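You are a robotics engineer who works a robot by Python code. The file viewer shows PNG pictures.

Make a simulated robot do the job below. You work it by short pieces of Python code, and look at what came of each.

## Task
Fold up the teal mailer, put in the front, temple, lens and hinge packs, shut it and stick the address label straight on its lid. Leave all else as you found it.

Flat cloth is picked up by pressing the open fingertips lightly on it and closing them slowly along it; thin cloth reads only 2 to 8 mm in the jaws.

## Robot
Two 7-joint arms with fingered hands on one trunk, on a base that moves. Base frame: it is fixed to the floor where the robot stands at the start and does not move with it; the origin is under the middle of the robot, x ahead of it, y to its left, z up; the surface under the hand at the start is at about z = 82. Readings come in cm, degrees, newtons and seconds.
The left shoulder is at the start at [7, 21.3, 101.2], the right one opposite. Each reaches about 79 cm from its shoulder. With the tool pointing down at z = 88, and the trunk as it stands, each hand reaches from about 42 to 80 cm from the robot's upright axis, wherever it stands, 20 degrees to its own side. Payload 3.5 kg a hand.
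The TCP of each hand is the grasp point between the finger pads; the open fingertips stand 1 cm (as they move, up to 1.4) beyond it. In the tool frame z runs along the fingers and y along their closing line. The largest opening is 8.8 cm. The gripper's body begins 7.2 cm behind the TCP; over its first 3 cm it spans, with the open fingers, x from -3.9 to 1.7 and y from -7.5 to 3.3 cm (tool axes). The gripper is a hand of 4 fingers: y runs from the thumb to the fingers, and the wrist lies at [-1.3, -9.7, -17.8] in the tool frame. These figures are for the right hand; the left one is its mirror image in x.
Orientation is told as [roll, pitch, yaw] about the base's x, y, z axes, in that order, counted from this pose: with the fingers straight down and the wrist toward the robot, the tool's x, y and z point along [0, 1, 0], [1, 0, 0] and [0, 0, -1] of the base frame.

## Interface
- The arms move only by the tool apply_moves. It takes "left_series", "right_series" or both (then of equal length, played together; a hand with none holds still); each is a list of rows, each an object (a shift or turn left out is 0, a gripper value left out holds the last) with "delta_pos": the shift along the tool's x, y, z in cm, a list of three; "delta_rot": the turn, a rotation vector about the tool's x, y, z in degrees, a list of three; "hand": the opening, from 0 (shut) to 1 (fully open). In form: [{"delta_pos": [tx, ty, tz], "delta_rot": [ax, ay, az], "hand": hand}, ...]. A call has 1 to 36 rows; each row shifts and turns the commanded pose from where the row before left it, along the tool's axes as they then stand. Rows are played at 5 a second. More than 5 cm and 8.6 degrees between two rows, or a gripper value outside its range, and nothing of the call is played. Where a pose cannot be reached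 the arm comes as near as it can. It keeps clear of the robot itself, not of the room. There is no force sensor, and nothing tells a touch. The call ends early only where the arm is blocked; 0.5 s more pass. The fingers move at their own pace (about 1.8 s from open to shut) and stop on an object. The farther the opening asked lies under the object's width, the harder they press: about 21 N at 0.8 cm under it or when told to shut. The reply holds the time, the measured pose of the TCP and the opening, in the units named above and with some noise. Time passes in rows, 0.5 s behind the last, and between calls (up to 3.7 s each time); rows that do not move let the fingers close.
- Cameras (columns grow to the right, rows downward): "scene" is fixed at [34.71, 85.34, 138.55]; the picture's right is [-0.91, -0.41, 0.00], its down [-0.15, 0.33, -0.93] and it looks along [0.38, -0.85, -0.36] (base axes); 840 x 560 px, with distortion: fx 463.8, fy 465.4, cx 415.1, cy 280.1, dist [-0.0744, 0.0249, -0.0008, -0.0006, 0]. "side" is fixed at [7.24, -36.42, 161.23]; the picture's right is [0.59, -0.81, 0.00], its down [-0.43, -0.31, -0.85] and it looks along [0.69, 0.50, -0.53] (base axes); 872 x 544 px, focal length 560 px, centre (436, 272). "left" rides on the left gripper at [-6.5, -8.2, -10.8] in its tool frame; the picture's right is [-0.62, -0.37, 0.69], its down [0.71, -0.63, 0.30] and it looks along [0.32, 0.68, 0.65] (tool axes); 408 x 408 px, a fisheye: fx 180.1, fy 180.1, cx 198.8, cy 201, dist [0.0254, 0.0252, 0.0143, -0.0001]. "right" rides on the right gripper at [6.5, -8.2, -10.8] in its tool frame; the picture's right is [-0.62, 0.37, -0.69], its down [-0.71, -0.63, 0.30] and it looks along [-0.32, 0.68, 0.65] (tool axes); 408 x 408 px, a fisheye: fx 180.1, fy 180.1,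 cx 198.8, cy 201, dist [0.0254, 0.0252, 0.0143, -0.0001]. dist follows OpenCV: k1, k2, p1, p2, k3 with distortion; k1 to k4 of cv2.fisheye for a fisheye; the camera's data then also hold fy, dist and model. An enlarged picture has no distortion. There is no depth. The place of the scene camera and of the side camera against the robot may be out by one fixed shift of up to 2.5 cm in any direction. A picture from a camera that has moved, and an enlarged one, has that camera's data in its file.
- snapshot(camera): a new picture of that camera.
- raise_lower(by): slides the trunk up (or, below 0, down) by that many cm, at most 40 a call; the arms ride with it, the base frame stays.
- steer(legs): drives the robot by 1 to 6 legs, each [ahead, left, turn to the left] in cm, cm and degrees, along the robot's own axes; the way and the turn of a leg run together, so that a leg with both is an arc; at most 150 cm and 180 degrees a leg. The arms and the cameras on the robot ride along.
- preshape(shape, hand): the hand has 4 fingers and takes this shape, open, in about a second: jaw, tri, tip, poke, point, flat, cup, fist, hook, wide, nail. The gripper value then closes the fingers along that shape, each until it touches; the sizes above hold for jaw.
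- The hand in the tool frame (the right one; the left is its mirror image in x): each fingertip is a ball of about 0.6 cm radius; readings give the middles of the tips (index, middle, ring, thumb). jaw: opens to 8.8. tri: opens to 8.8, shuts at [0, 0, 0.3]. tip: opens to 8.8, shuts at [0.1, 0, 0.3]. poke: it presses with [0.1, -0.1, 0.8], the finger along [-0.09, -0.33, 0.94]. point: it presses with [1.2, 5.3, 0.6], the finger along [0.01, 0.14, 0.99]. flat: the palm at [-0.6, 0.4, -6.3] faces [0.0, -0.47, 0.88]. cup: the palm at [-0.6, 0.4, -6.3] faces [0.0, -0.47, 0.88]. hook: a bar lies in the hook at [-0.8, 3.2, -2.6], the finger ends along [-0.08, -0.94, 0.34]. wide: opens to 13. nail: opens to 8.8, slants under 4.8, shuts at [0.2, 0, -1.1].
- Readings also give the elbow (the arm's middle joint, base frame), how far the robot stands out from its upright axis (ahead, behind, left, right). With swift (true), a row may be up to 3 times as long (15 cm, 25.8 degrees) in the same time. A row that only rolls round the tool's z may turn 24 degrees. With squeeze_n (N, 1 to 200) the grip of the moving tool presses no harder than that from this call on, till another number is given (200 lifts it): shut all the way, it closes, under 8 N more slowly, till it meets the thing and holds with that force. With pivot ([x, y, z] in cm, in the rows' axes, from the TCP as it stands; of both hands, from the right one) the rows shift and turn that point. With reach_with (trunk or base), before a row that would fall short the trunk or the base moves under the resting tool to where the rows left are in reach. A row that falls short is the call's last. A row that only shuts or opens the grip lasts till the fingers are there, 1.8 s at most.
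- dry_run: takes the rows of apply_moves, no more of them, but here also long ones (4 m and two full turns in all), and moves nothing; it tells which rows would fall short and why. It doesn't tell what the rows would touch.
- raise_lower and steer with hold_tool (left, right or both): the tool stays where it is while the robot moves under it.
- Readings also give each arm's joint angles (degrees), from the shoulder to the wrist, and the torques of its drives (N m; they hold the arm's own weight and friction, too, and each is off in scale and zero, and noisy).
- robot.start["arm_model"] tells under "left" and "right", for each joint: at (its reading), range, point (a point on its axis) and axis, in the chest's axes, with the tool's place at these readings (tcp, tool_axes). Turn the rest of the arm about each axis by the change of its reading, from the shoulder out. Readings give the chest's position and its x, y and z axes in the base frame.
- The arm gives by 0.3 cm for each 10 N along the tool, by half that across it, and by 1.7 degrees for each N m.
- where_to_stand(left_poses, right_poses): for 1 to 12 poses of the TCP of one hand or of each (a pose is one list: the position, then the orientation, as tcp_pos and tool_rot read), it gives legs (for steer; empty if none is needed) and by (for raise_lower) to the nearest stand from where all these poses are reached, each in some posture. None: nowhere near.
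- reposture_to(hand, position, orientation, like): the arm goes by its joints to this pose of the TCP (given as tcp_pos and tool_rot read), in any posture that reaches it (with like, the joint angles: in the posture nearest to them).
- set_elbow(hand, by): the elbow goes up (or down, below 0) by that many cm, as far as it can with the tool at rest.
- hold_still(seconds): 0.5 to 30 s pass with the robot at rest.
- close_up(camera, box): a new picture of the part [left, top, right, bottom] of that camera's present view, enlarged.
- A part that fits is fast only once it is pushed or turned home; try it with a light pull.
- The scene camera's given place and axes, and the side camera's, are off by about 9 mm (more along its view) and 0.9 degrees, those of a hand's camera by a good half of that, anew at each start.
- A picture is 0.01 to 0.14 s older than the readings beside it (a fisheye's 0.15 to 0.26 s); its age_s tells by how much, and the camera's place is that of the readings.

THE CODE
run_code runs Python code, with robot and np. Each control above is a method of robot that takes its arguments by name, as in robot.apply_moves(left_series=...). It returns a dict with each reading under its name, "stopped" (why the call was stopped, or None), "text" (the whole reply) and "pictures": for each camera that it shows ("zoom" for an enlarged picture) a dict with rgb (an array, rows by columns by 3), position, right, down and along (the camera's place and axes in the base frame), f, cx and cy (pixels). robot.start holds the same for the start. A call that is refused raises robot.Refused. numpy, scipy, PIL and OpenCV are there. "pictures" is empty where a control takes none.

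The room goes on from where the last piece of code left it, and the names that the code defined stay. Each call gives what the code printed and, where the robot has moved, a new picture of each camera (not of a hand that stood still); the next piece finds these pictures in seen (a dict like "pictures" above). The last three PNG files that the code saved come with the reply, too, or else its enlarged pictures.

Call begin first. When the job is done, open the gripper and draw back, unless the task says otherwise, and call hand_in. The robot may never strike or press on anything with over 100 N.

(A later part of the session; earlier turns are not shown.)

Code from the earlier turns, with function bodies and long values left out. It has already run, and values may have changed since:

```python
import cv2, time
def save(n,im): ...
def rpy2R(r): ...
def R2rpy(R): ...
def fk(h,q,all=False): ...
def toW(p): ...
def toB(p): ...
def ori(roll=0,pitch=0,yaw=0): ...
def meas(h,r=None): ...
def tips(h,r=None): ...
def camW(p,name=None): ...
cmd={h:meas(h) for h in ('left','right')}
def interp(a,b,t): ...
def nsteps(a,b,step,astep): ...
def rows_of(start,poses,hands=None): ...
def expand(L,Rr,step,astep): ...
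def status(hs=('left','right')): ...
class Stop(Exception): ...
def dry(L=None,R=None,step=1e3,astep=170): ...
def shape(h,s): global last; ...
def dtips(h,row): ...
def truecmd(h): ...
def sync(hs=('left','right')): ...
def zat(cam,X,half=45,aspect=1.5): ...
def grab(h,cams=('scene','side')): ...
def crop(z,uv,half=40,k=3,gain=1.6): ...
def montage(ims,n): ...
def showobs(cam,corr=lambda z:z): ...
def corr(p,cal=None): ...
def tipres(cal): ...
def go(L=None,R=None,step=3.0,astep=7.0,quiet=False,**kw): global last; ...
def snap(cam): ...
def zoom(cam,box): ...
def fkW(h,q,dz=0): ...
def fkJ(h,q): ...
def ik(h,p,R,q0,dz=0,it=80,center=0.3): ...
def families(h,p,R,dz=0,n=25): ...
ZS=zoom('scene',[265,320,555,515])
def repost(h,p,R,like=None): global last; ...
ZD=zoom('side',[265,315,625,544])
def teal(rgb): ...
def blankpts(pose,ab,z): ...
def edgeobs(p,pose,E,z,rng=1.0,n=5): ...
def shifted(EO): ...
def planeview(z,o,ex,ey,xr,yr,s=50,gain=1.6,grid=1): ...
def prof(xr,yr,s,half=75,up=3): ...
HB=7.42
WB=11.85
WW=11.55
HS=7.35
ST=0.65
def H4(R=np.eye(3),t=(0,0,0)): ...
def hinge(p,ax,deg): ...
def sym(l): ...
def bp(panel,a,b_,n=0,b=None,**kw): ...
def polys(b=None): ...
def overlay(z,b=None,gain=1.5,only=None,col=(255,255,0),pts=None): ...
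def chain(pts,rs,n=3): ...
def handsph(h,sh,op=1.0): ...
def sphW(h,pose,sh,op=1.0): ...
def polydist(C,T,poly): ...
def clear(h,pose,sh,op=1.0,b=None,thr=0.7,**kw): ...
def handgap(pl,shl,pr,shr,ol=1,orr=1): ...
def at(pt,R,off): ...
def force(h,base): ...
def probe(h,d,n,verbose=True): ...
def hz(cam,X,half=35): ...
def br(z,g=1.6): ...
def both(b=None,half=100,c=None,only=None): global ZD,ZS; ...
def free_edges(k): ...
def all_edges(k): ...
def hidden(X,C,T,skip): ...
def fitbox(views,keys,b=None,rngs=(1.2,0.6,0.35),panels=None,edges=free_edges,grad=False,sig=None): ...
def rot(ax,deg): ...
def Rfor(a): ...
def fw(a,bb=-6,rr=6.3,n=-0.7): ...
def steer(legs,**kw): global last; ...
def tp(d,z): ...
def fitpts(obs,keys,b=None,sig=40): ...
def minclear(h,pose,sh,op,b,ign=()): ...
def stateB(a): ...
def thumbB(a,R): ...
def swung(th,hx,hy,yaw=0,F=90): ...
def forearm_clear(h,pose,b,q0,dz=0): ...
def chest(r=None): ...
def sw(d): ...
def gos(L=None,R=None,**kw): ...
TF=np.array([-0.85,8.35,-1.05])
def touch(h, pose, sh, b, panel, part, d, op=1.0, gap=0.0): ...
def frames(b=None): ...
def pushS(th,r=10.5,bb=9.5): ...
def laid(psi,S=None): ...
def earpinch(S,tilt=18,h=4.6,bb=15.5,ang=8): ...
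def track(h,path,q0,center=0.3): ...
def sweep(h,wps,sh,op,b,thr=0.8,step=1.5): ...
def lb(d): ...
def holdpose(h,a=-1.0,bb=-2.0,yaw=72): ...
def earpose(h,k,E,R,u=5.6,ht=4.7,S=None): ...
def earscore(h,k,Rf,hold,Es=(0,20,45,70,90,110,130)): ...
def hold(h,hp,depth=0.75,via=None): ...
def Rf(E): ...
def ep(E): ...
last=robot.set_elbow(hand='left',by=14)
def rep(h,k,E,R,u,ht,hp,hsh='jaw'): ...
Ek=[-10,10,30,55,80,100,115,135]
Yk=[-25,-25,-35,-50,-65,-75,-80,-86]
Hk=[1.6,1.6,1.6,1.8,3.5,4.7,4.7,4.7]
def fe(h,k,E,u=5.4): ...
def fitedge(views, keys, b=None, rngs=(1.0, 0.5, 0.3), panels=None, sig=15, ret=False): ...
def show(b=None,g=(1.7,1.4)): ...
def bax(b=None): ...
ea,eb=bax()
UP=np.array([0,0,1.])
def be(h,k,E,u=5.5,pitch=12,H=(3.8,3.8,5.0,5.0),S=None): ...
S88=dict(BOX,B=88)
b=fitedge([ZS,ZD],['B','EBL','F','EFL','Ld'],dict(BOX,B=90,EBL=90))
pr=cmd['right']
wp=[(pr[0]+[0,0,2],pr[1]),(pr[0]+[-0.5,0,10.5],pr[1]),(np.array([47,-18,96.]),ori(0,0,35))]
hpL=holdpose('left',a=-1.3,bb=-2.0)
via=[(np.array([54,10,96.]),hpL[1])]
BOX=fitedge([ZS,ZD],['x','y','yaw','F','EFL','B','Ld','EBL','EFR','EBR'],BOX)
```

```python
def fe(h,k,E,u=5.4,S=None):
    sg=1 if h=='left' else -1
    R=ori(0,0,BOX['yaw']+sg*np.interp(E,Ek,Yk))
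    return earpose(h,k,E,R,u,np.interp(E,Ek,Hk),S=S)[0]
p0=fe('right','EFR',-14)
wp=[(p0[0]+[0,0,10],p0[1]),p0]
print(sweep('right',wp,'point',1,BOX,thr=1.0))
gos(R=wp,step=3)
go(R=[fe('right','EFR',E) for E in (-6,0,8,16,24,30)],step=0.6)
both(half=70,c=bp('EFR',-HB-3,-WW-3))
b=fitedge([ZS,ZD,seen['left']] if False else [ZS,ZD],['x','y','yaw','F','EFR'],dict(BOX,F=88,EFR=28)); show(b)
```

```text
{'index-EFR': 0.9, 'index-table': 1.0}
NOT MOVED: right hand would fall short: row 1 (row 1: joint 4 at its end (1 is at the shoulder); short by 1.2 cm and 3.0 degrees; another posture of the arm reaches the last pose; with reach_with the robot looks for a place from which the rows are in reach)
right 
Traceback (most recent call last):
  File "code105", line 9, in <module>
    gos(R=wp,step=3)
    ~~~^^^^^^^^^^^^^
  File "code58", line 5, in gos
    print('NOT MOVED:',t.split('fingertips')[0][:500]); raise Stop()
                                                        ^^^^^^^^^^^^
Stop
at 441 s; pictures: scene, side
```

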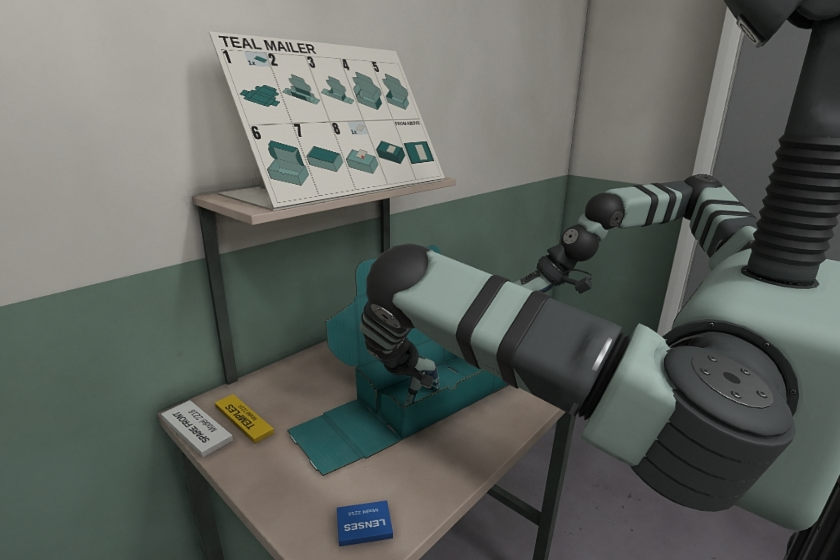

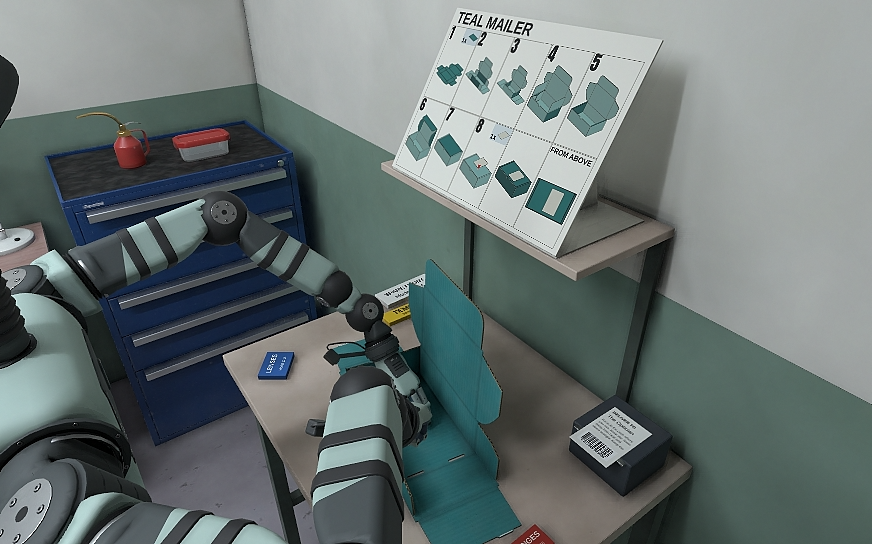

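```python
Yk=[-36,-36,-42,-52,-65,-75,-80,-86]
p0=fe('right','EFR',-12)
wp=[(np.array([43.5,-25,92]),ori(0,0,36)),(p0[0]+[0,-2,3],p0[1]),p0]
print(p0[0],sweep('right',wp,'point',1,BOX,thr=1.0))
gos(R=wp,step=3)
go(R=[fe('right','EFR',E) for E in (-6,0,8,16,24,30)],step=0.6)
both(half=70,c=bp('EFR',-HB-3,-WW-3))
b=fitedge([ZS,ZD],['x','y','yaw','F','EFR'],dict(BOX,F=88,EFR=28)); show(b)
```

```text
[ 41.58 -20.64  83.7 ] {'index-EFR': 0.1, 'index-table': 1.0}
right pos [ 41.46 -20.45  83.75] rpy [-0.  -0.1 26.3] err [-0.12  0.19  0.05] [ 0.04 -0.09  0.24] w 0.02 q [102  70  52 136  32  33 -70]
right pos [ 45.93 -21.74  84.03] rpy [ 0.1  0.  32.2] err [ 0.12 -0.1   0.04] [0.08 0.05 0.14] w 0.02 q [104  68  53 125  31  20 -77]
{'x': 58.1, 'y': -2.4, 'yaw': -10.0, 'F': 89.7, 'EFR': 29.8} F:30/30 SR:6/6 EFR:6/6 EBR:12/12 IR:8/8 WR:10/10
at 448 s; pictures: scene, right, left, side, a.png, b.png
```

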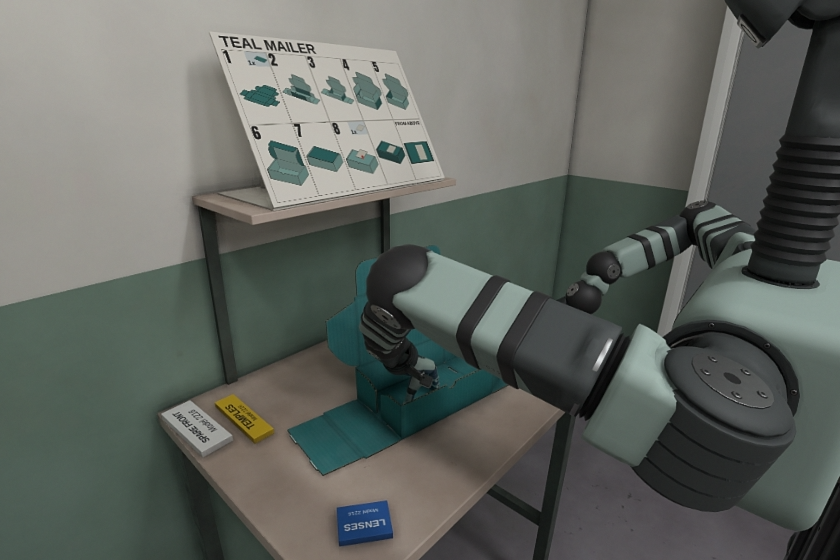

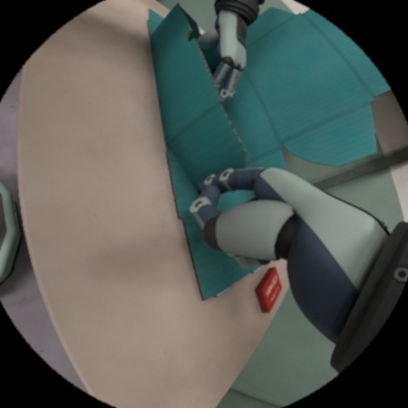

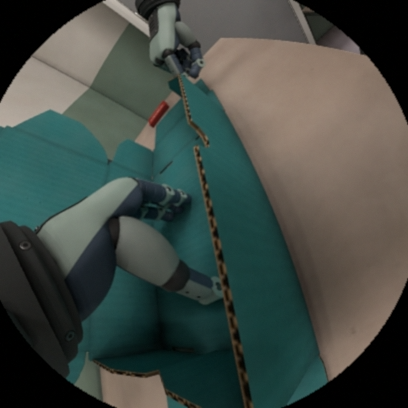

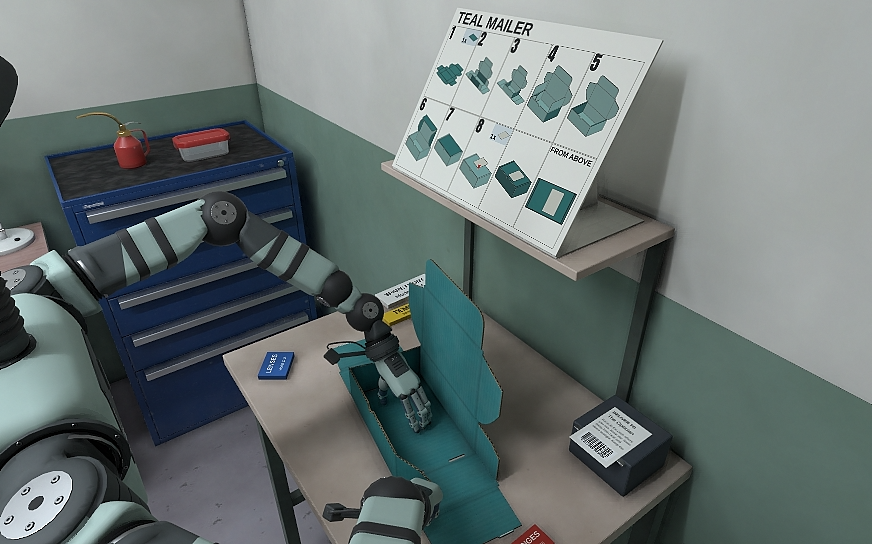

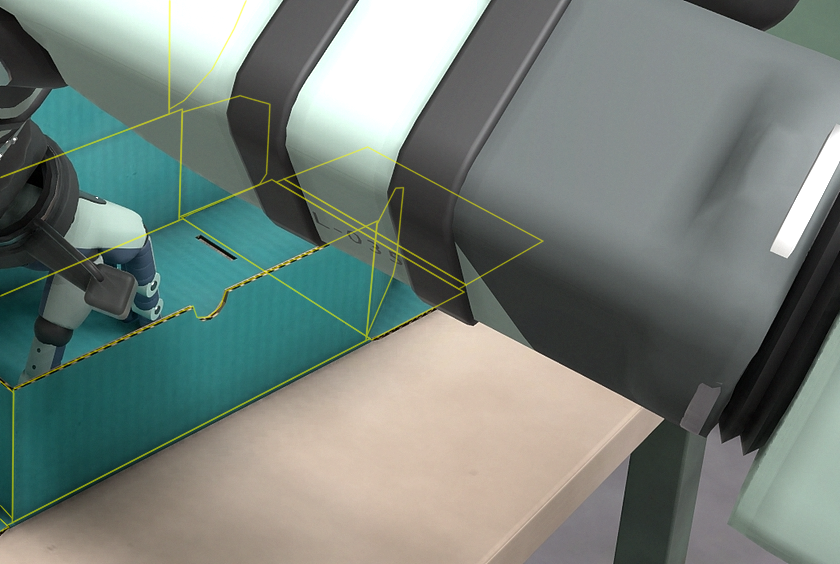

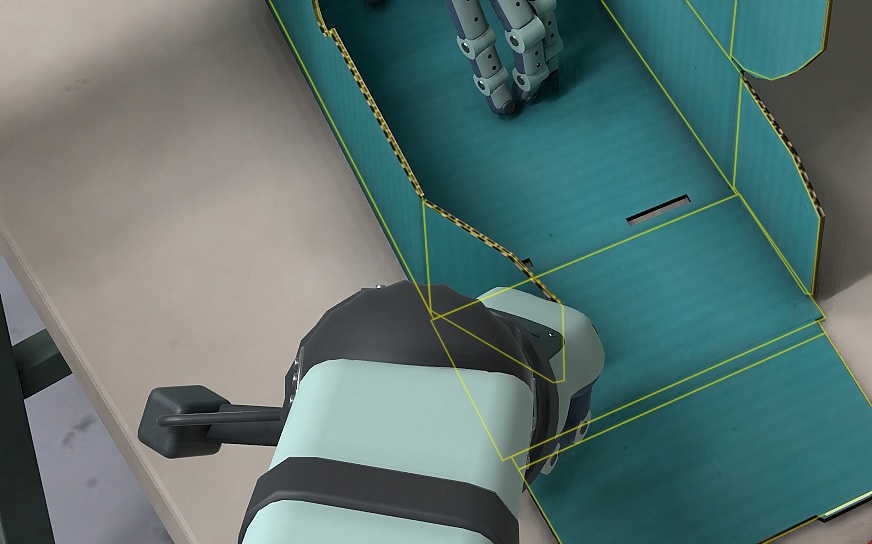

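```python
BOX.update(x=b['x'],y=b['y'],yaw=b['yaw']); S87=dict(BOX,F=87)
go(R=[fe('right','EFR',E,S=S87) for E in range(36,119,6)]+[fe('right','EFR',118,S=S87)],step=0.7)
both(half=70,c=bp('base',-3,-9,3)); ZL=hz('left',bp('base',-4,-9,5),60)
b=fitedge([ZS,ZD,ZL],['F','EFR'],dict(BOX,F=87,EFR=118),panels=['F','EFR']); show(b); save('c.png',overlay(ZL,b))
```

```text
right pos [ 53.28 -16.85  87.11] rpy [ 0.  -0.1 70.9] err [ 0.09  0.07 -0.09] [ 0.09 -0.03  0.01] w 8.04 q [ 106   48   56   98   30  -19 -104]
{'F': 86.0, 'EFR': 126.0} F:38/50 EFR:5/10
at 457 s; pictures: scene, right, side, a.png, b.png, c.png
```

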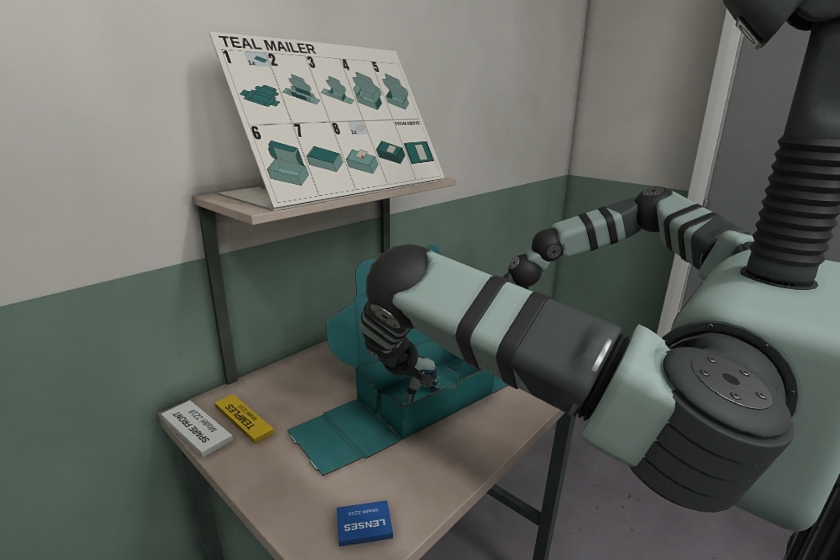

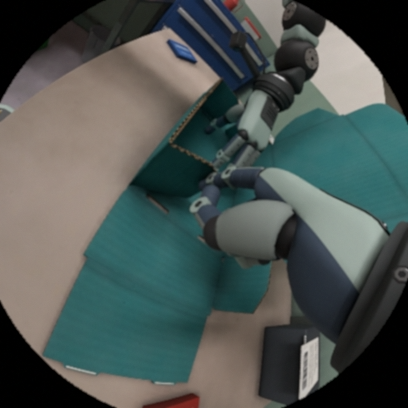

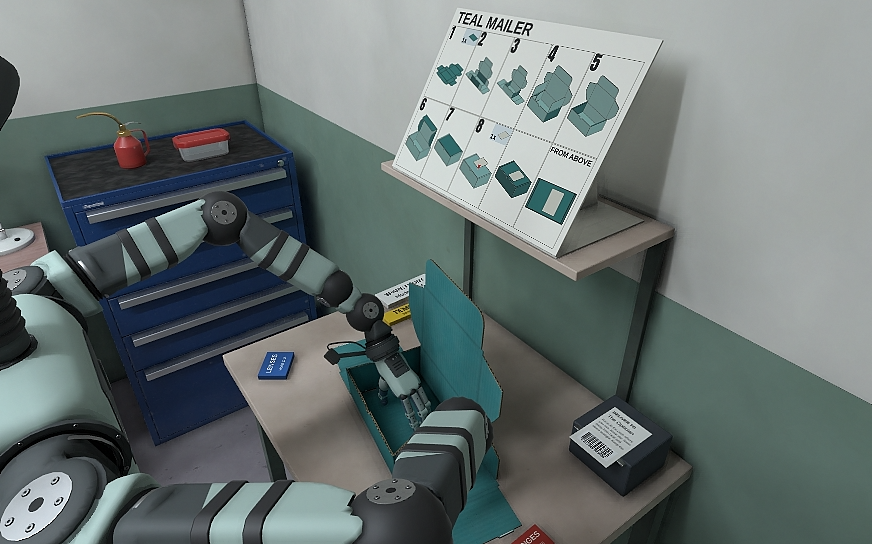

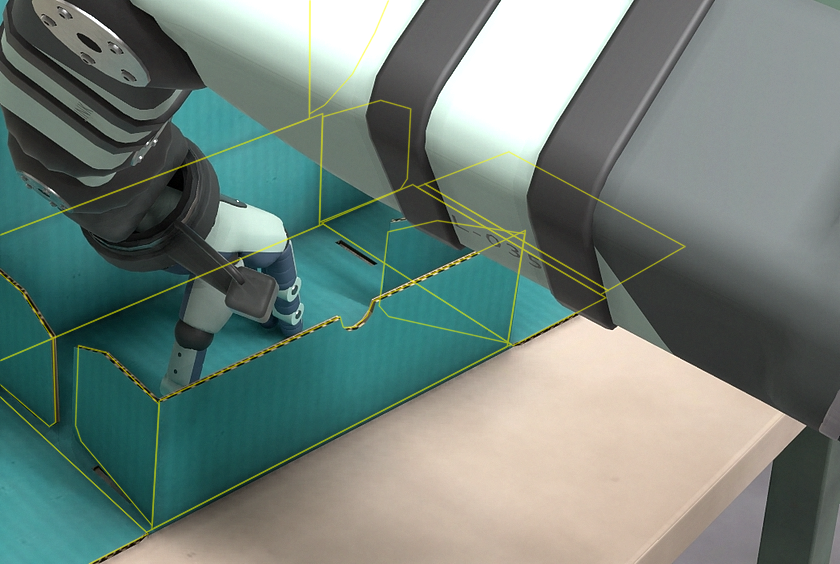

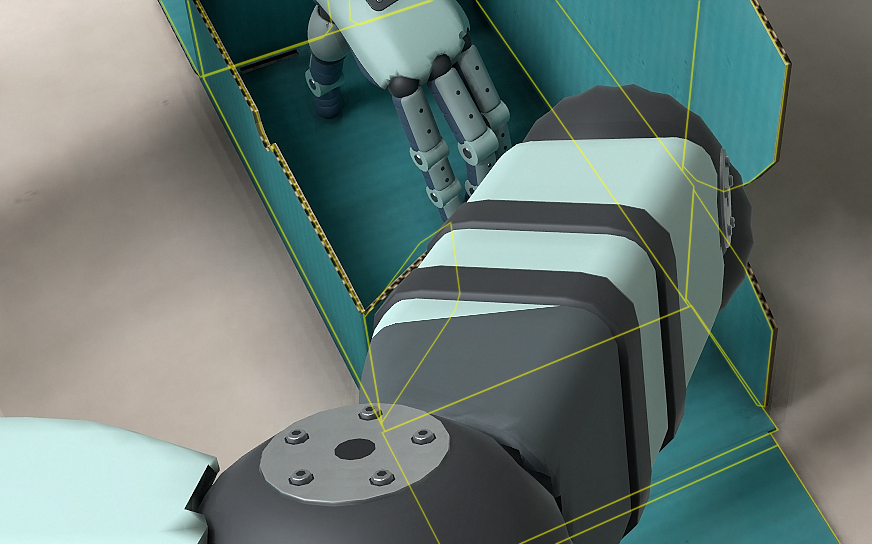

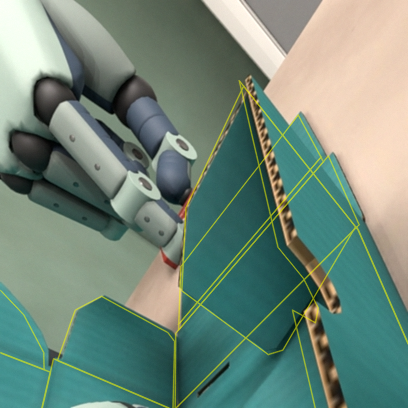

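```python
b=fitedge([ZS,ZD],['F','EFR'],dict(BOX,F=86,EFR=119),panels=['F','EFR'])
tgt=118+max(0,min(6,123.5-b['EFR']))
go(R=[fe('right','EFR',E,S=S87) for E in (tgt,tgt,112,102,92,82,74)],step=0.8)
ea,eb=bax()
go(R=[(cmd['right'][0]-3*eb+2*UP+3*ea,None)])
both(half=70,c=bp('base',-3,-9,3))
b=fitedge([ZS,ZD],['F','EFR'],dict(BOX,F=86,EFR=90),panels=['F','EFR']); show(b)
```

```text
{'F': 86.0, 'EFR': 150.2} F:38/38 EFR:1/2
right pos [ 50.67 -20.44  85.48] rpy [ 0.  -0.3 51.7] err [-0.05 -0.03 -0.11] [ 0.24 -0.19 -0.17] w 8.04 q [103  60  57 110  31  -2 -94]
right pos [ 53.5  -23.97  87.56] rpy [-0.  -0.2 51.8] err [ 0.34 -0.08 -0.03] [ 0.16 -0.12 -0.07] w 8.04 q [106  60  57 102  33 -10 -97]
{'F': 85.6, 'EFR': 89.6} F:38/39 EFR:7/7
at 463 s; pictures: scene, right, side, a.png, b.png
```

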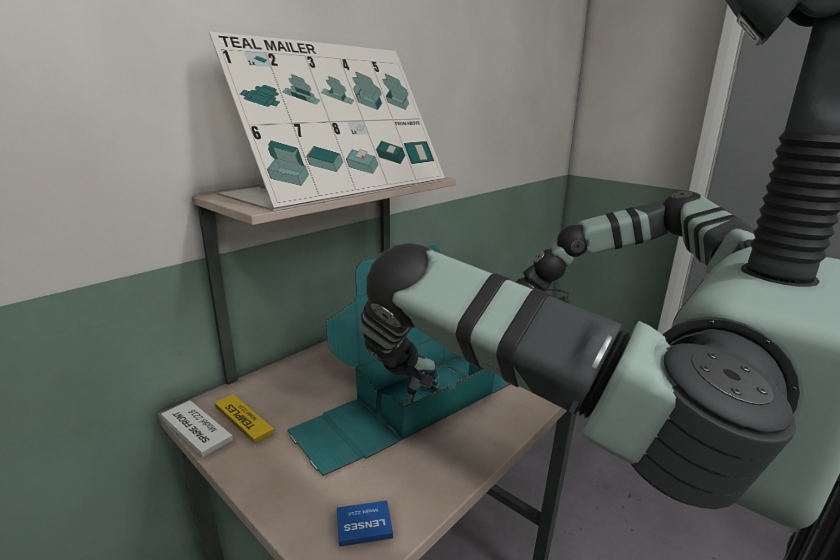

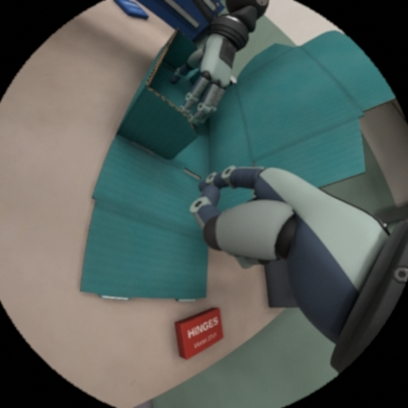

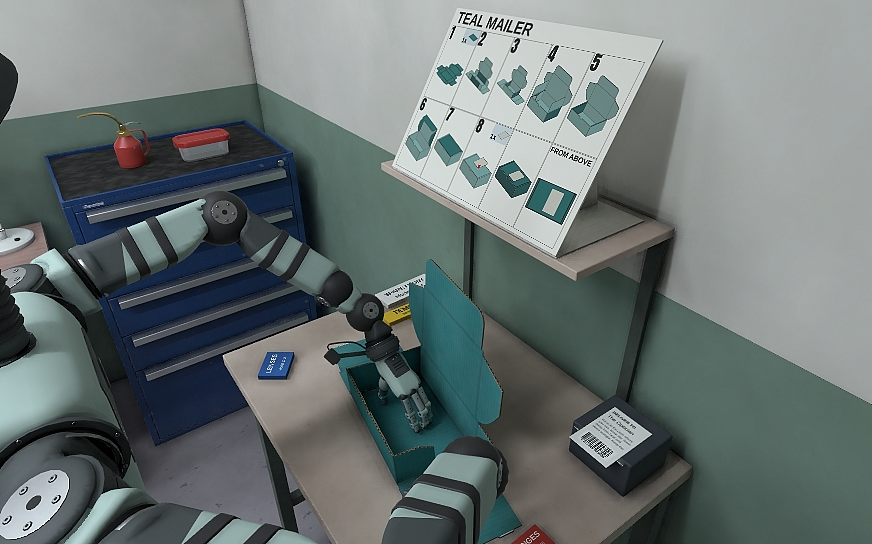

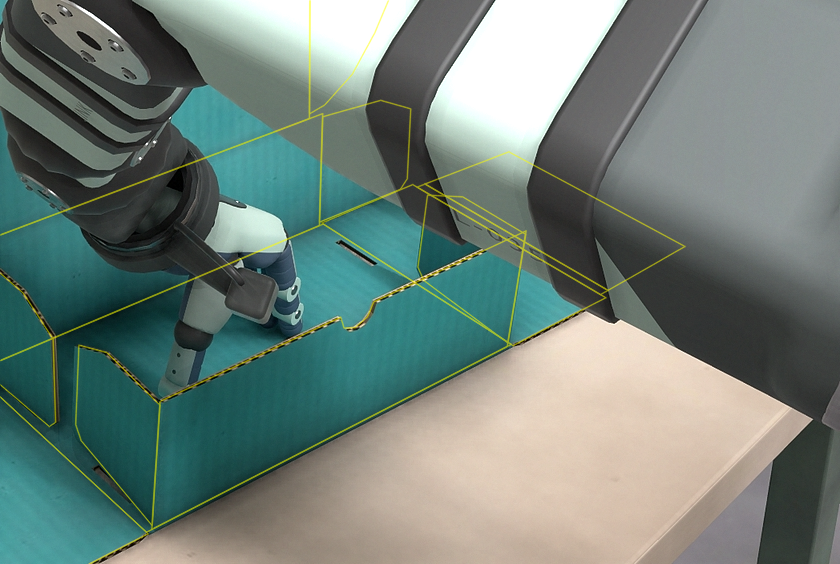

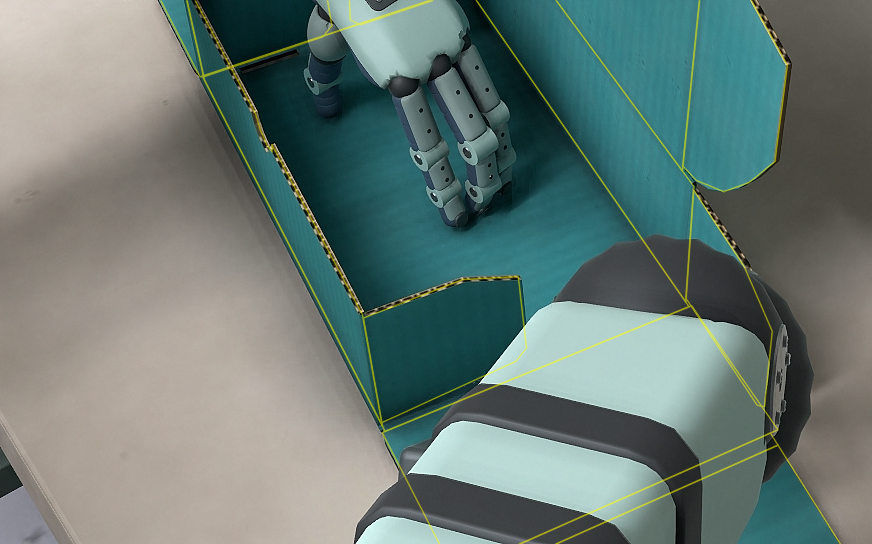

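```python
BOX.update(F=b['F'],EFR=b['EFR'])
S90=dict(BOX,B=90.5)
p0=be('right','EBR',-14,S=BOX)[0]
wp=[(p0[0]-4.5*eb-6*ea+2*UP,p0[1]),(p0[0]-4.5*eb,p0[1]),p0]
print(p0[0],sweep('right',wp,'point',1,BOX,thr=1.2))
for E in (0,20,40,60,80,100,122):
    ps,S=be('right','EBR',E,S=S90); print(E,clear('right',ps,'point',b=dict(S,B=93),thr=1.0),handgap(meas('left'),'jaw',ps,'point'))
gos(R=wp,step=2.5)
gos(R=[be('right','EBR',E,S=S90)[0] for E in range(-6,49,6)],step=0.6)
both(half=70,c=bp('base',4,-11,3))
b=fitedge([ZS,ZD],['x','y','yaw','B','EBR'],dict(BOX,B=93,EBR=45)); show(b)
```

```text
[ 63.08 -25.71  87.12] {'thumb-EBR': 0.8}
0 {'index-EBR': 0.2, 'thumb-EBR': 0.4} (14.7, 'ring f', 'index')
20 {'index-EBR': 0.1, 'thumb-EBR': 0.7} (14.0, 'mid', 'index')
40 {'index-EBR': 0.1} (12.8, 'index', 'index')
60 {'index-EBR': 0.0} (11.3, 'index', 'index')
80 {'index-EBR': -0.1} (9.5, 'index', 'index')
100 {'index-EBR': -0.2} (7.6, 'index', 'index')
122 {'index-EBR': -0.3} (5.8, 'index', 'index')
right pos [ 63.23 -25.68  86.77] rpy [-0.1 12.2 62.1] err [ 0.15  0.03 -0.35] [-0.22  0.01  0.13] w 8.04 q [ 103   31   49   58   39  -37 -108]
right pos [ 56.92 -23.34  87.56] rpy [-0.2 12.1 54.1] err [ 0.03  0.18 -0.18] [-0.2  -0.1   0.15] w 8.04 q [106  44  58  86  45 -17 -96]
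{'x': 58.0, 'y': -2.5, 'yaw': -9.9, 'B': 92.9, 'EBR': 45.0} F:40/41 T:2/2 EFL:8/8 EBL:12/12 SL:4/4 WL:4/4 SR:10/10 IR:3/3
at 473 s; pictures: scene, right, side, a.png, b.png
```

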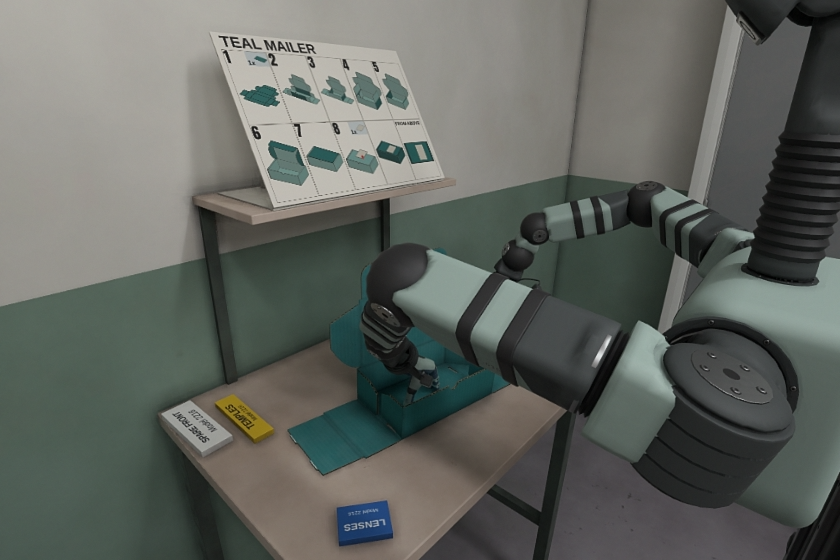

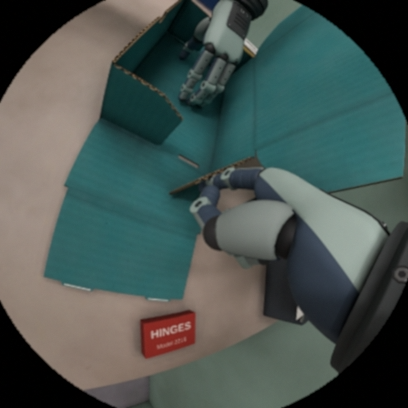

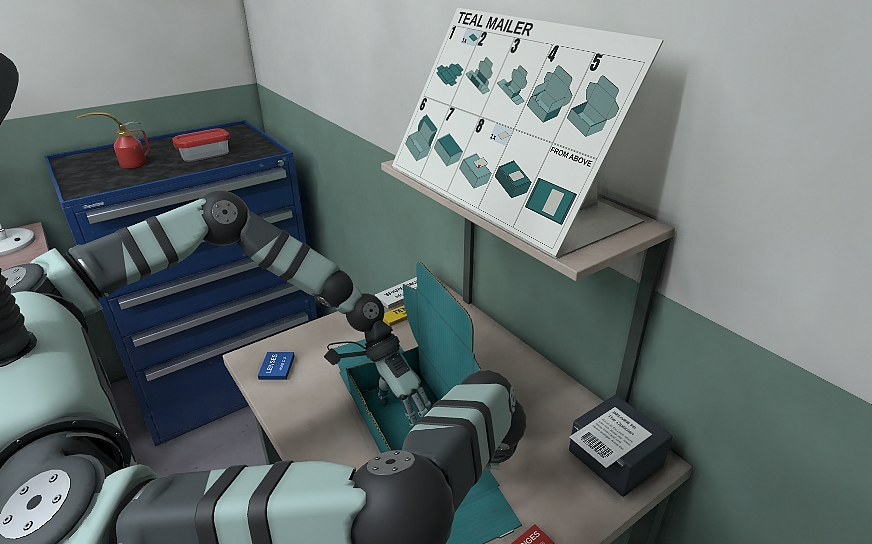

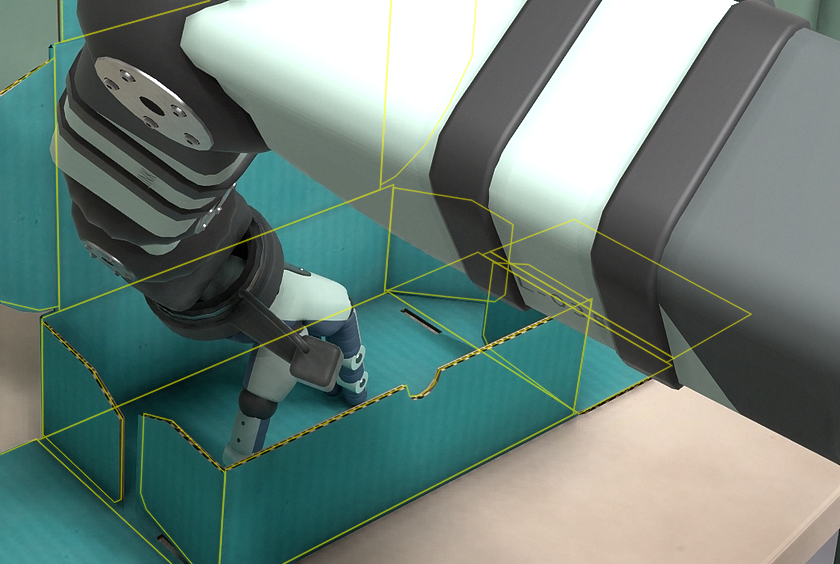

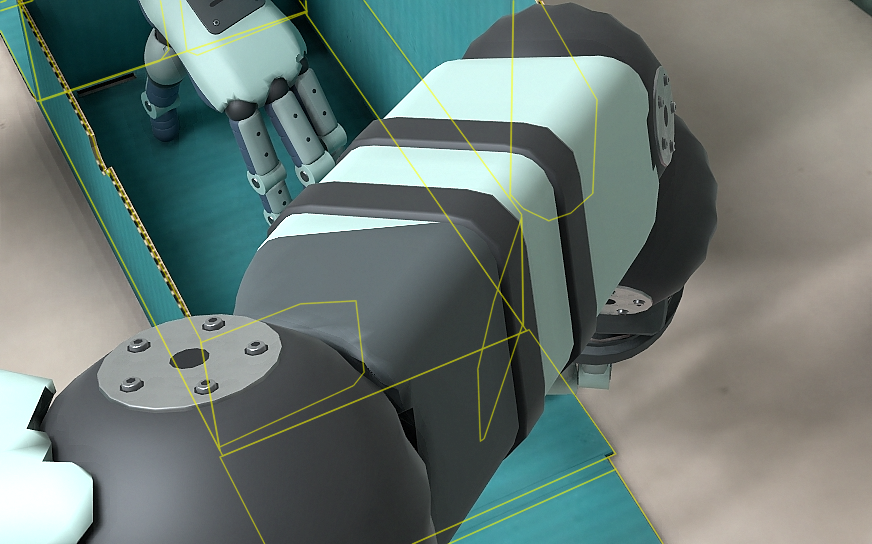

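```python
S89=dict(BOX,B=89.5)
gos(R=[be('right','EBR',E,S=S89)[0] for E in list(range(54,119,6))+[119,119]],step=0.7)
ZR=snap('right'); save('c.png',cv2.resize(br(ZR,1.5),None,fx=2,fy=2))
gos(R=[be('right','EBR',E,S=S89)[0] for E in (112,102,92,82,76)],step=0.8)
gos(R=[(cmd['right'][0]-3*eb-2*ea+UP,None),(np.array([48,-28,92.]),ori(0,0,45))])
both(half=70,c=bp('base',2,-11,3))
b=fitedge([ZS,ZD],['x','y','yaw','B','EBR','EFR','F','Ld'],dict(BOX,B=90,EBR=90)); show(b)
```

```text
right pos [ 55.52 -16.39  88.26] rpy [ 0.  12.  40.2] err [ 0.11  0.06 -0.14] [-0.    0.    0.01] w 8.04 q [106  39  62  96  47  -3 -71]
right pos [ 55.57 -20.78  88.27] rpy [-0.1 11.9 48.9] err [ 0.19  0.12 -0.13] [ 0.01 -0.14  0.13] w 0.0 q [108  45  60  94  46 -10 -86]
right pos [ 48.23 -28.01  91.88] rpy [ 0.  -0.2 45.1] err [ 0.23 -0.01 -0.12] [ 0.14 -0.14  0.1 ] w 0.0 q [118  76  57 116  45  -7 -93]
{'x': 58.0, 'y': -2.5, 'yaw': -10.0, 'B': 90.2, 'EBR': 86.4, 'EFR': 90.6, 'F': 86.2, 'Ld': -1.0} F:39/39 EFL:7/7 EBL:12/12 EBR:10/15 SR:13/14 SL:7/7 EFR:7/7 IR:4/4 WR:16/16
at 484 s; pictures: scene, right, side, c.png, a.png, b.png
```

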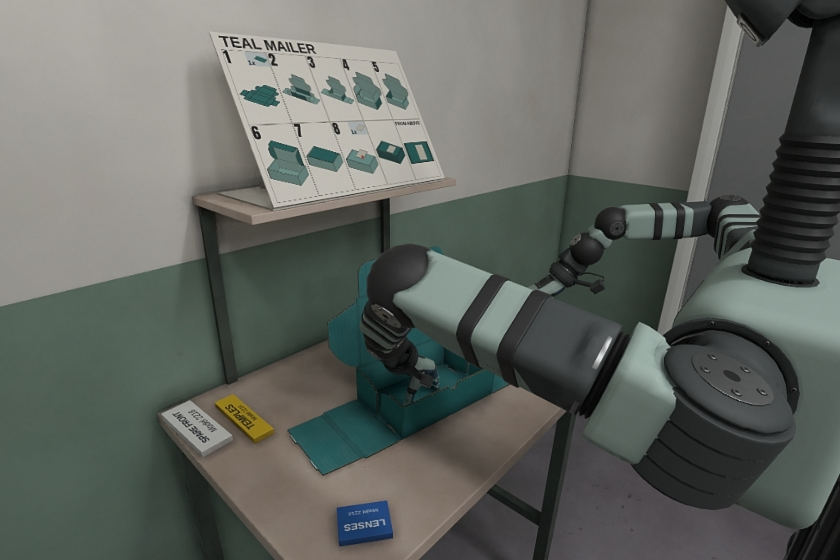

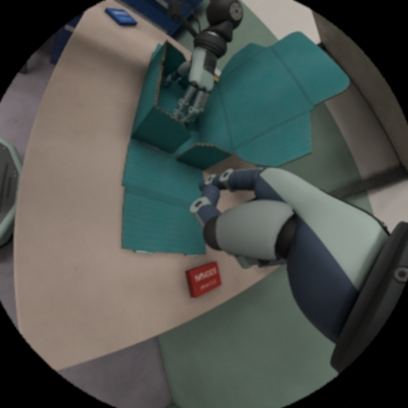

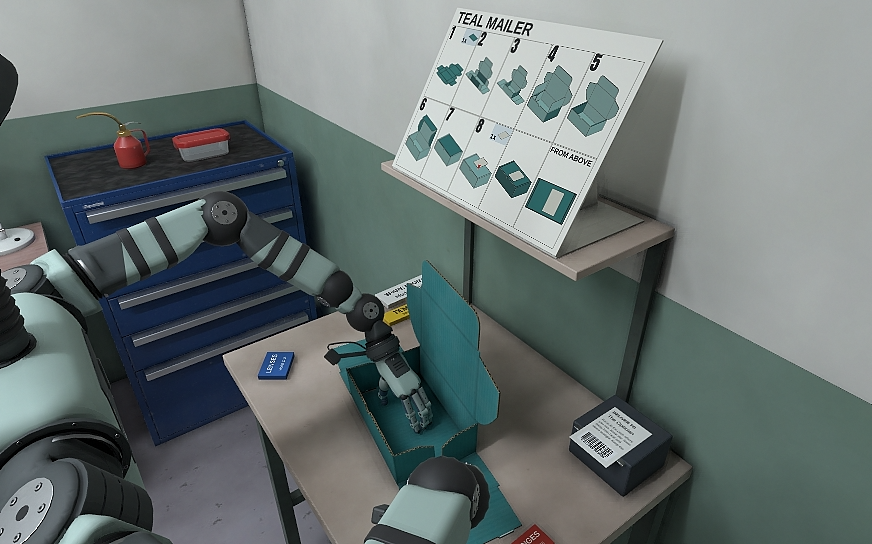

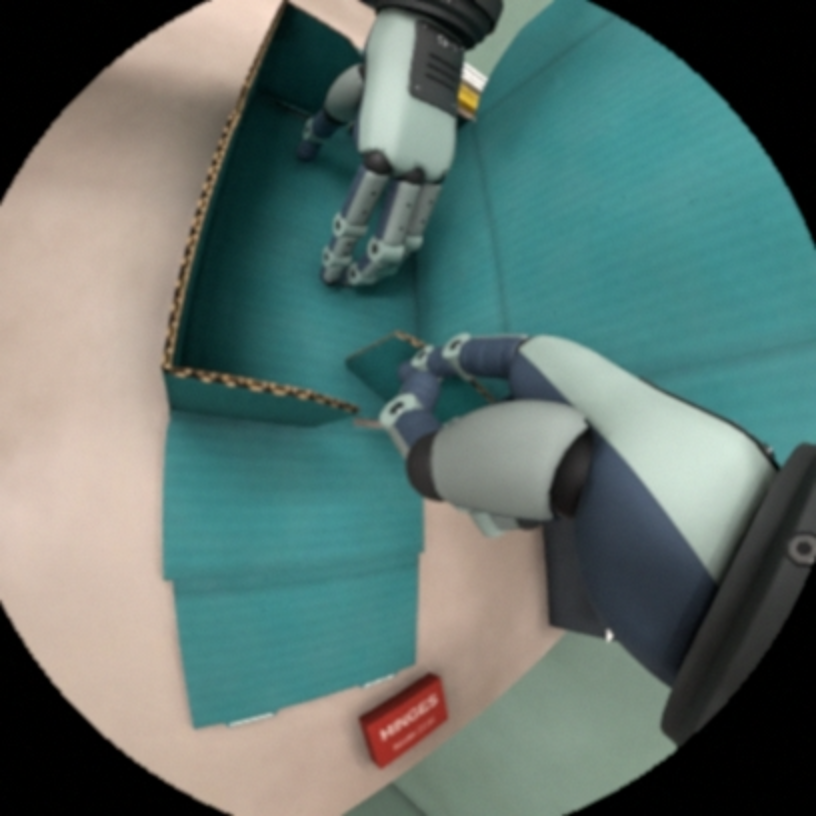

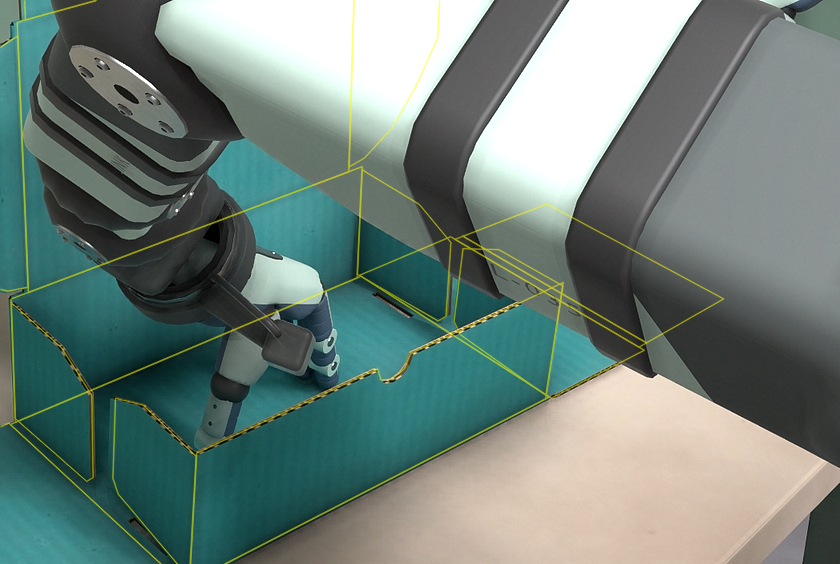

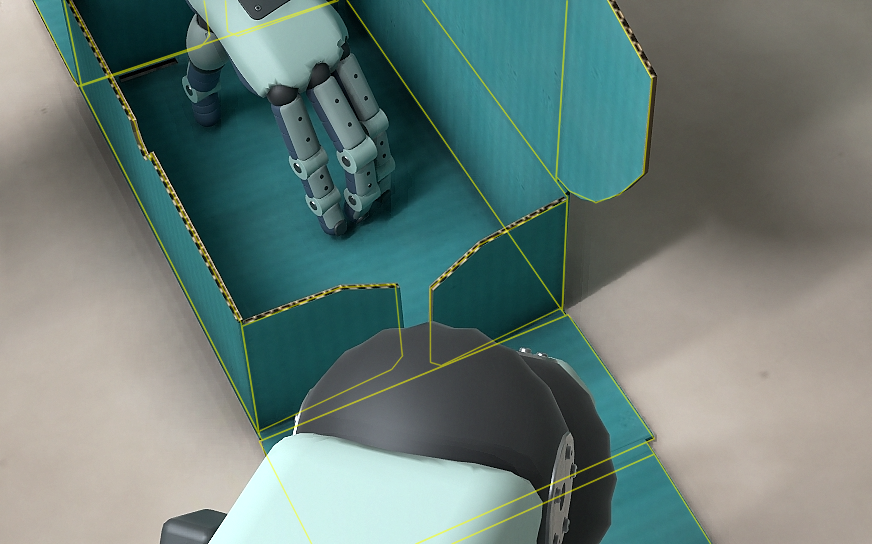

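```python
BOX=b; S89=dict(BOX,B=89.5)
p=be('right','EBR',70,S=S89)[0]
gos(R=[(p[0]-3*eb-2*ea+UP,p[1]),p],quiet=True)
gos(R=[be('right','EBR',E,S=S89)[0] for E in (80,90,100,110,117,122.5,122.5,112,102,92,82,76)],step=0.8,quiet=True)
gos(R=[(cmd['right'][0]-3*eb-2*ea+UP,None),(np.array([46,-31,92.]),ori(0,0,45))])
both(half=70,c=bp('base',2,-11,3))
BOX=fitedge([ZS,ZD],['x','y','yaw','B','EBR','EFR','F','Ld'],dict(BOX,B=90,EBR=90)); show()
```

```text
right pos [ 46.04 -30.98  91.8 ] rpy [-0.  -0.2 45. ] err [ 0.04  0.02 -0.2 ] [ 0.14 -0.14 -0.  ] w 0.0 q [123  83  56 117  50  -9 -98]
{'x': 58.0, 'y': -2.5, 'yaw': -10.0, 'B': 88.3, 'EBR': 88.8, 'EFR': 90.5, 'F': 86.2, 'Ld': -1.2} F:39/39 EFL:7/7 EBL:12/12 EBR:12/18 SR:17/17 SL:7/7 EFR:7/7 IR:4/4 WR:16/16
at 496 s; pictures: scene, right, side, a.png, b.png
```

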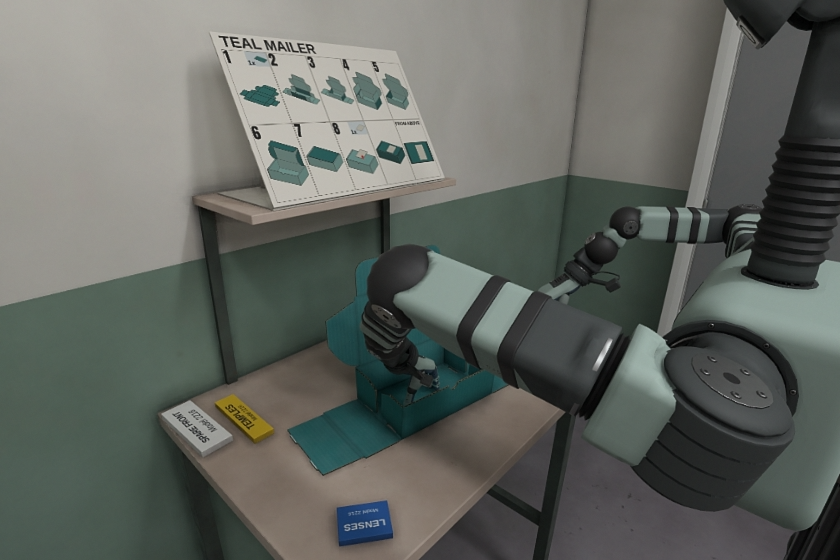

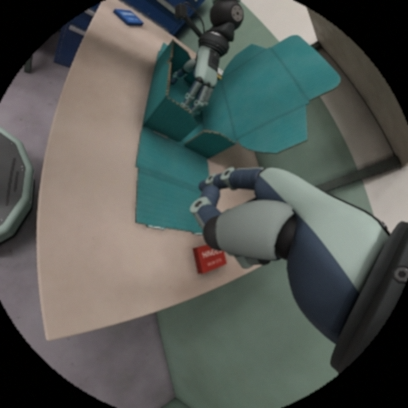

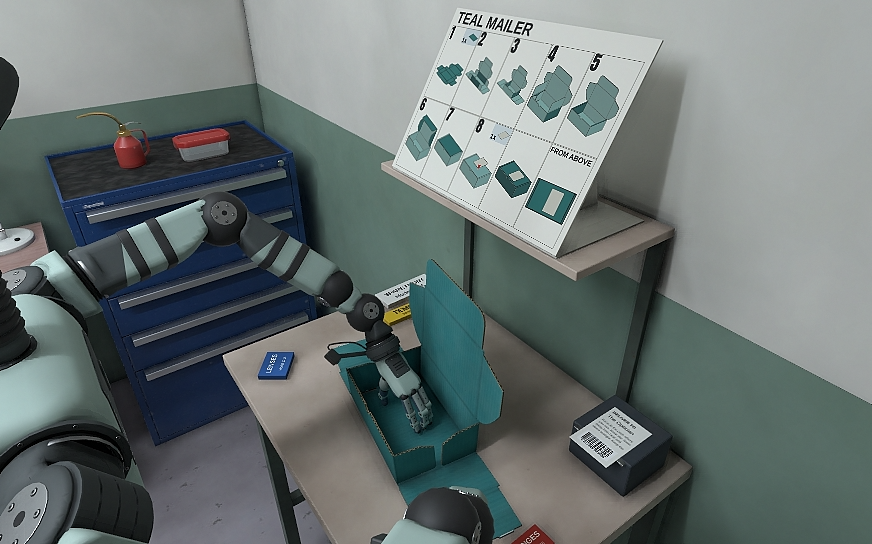

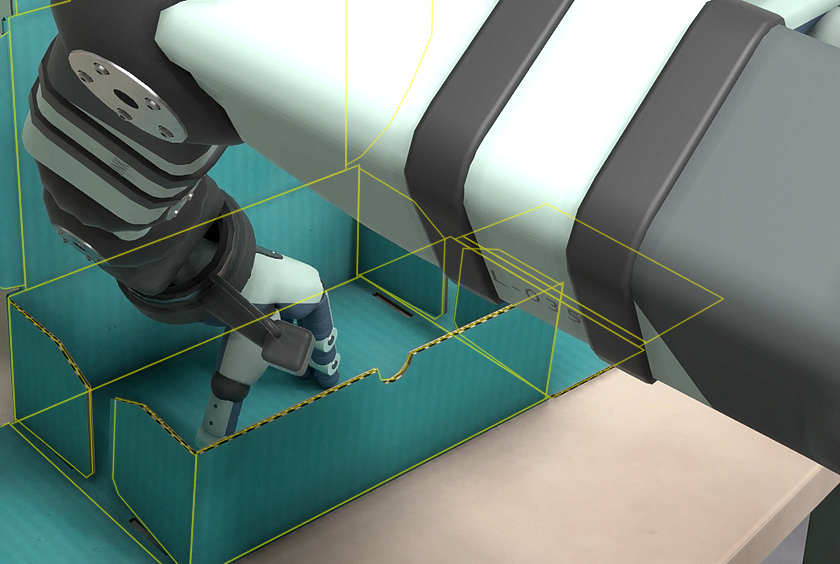

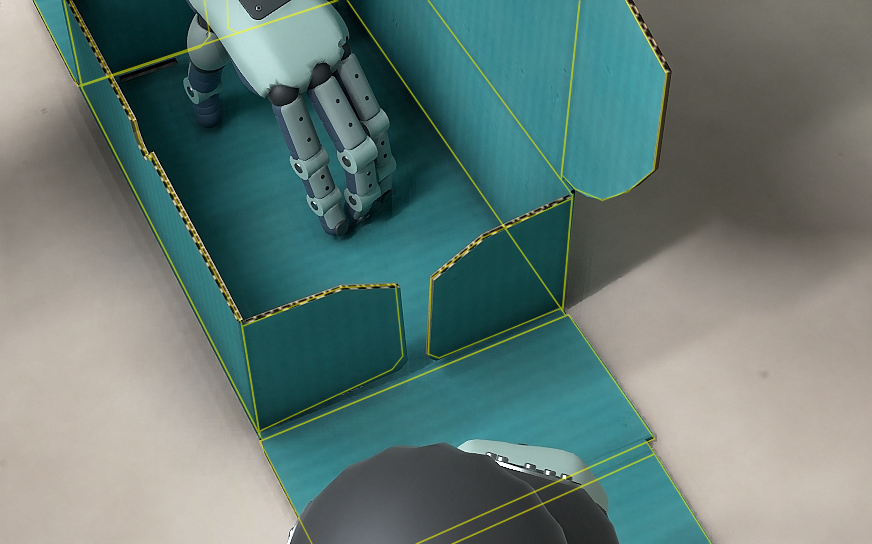

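```python
ea,eb=bax()
def pinchF(h,bb,ht=4.4,skew=8):
    sg=1 if h=='left' else -1
    R=ori(0,0,BOX['yaw']-sg*skew)
    return at(bp('F',-(HB+ht),bb,0),R,(0,-0.05,0.3))
pp=pinchF('left',-2.0); print(pp[0],clear('left',pp,'jaw',0.5,thr=1.5))
print(dry(L=[(cmd['left'][0]+[0,0,11],None),(pp[0]+[0,0,7],pp[1]),pp])[:150])
TFL=TF*np.array([-1,1,1])
def sidestate(sd,S,phi,b=None): 
    bb=dict(b or BOX); bb['S'+sd]=S; bb['U'+sd]=phi/2; bb['I'+sd]=phi/2; return bb
def flatpose(sd,S,phi,r,pitch,yaw,a=-2.0,b=None):
    sg=1 if sd=='L' else -1; bb=sidestate(sd,S,phi,b)
    R=ori(0,pitch,bb['yaw']-sg*yaw)
    return at(bp('I'+sd,a,sg*(WB+HS+ST+r),-0.72,b=bb),R,TFL if sd=='L' else TF),bb
q=np.array(last['right_joint angles'])
for yaw in (55,70,85):
    R=ori(0,-20,BOX['yaw']+yaw); p=bp('base',-2.5,-24.5); p[2]=83.0; ps=at(p,R,TF)
    qq,e,m,P=ik('right',ps[0],ps[1],q); print(yaw,ps[0],np.round(qq),round(e,1),round(m),P[3],P[5],{k:v for k,v in clear('right',ps,'flat',thr=2).items() if 'table' in k})
for S,phi,r,pt,yw in [(20,5,4,-20,65),(45,12,3.5,-20,70),(70,20,3.5,-20,75),(90,25,4,-20,80),(90,60,5,-12,85),(90,100,5,0,85)]:
    ps,bb=flatpose('R',S,phi,r,pt,yw); q,e,m,P=ik('right',ps[0],ps[1],q)
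    print(S,phi,ps[0],np.round(q),round(e,1),round(m),clear('right',ps,'flat',b=bb,thr=1.0),handgap(pp,'jaw',ps,'flat',0))
```

```text
[50.11 -3.12 86.98] {}
every row is in reach
left fingertips at the last pose, as now bent (base frame): [[60.9, 10.5, 86.8], [61.8, 11.6, 86.7], [62.6, 12.7, 86.9], [53.4, 
55 [ 45.38 -30.86  79.16] [ 100.   81.   32.  106.   -9.  -14. -113.] 0.0 38 [ 16.45 -50.42 113.56] [ 35.52 -42.48  92.55] {'fingers-table': 0.0, 'thumb-table': 0.7}
70 [ 46.79 -32.22  79.16] [ 101.   71.   28.   92.  -13.  -34. -113.] 0.0 52 [ 20.86 -49.03 114.43] [ 40.28 -46.    92.55] {'fingers-table': 0.0, 'thumb-table': 0.7}
85 [ 48.51 -33.18  79.16] [  95.   60.   27.   74.  -24.  -53. -108.] 0.0 60 [ 25.84 -46.4  113.64] [ 45.79 -48.17  92.55] {'fingers-table': 0.0, 'thumb-table': 0.7}
20 5 [ 46.98 -30.7   82.25] [ 104.   79.   37.  101.    1.  -26. -115.] 0.0 43 {'fingers-IR': -0.7, 'thumb-IR': 0.7} (19.2, 'index', 'fingers')
45 12 [ 48.07 -27.85  86.69] [ 112.   78.   39.  105.   10.  -27. -114.] 0.0 39 {'fingers-IR': -0.4} (15.8, 'index', 'fingers')
70 20 [ 49.45 -23.52  89.49] [ 113.   71.   42.  106.   11.  -27. -109.] 0.0 38 {'fingers-IR': 0.0} (11.0, 'palm', 'fingers')
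90 25 [ 50.81 -19.38  90.36] [ 112.   62.   42.  104.    6.  -28. -105.] 0.0 40 {'fingers-IR': 0.0} (6.7, 'palm', 'fingers')
90 60 [ 51.84 -17.02  90.56] [ 116.   52.   40.  101.   10.  -29. -102.] 0.0 43 {'fingers-IR': -0.0} (3.7, 'palm', 'fingers')
90 100 [ 51.95 -16.18  88.85] [118.  42.  39. 100.  17. -24. -98.] 0.0 44 {'fingers-IR': -0.0} (2.5, 'index', 'fingers')
at 498 s; pictures: scene, side
```

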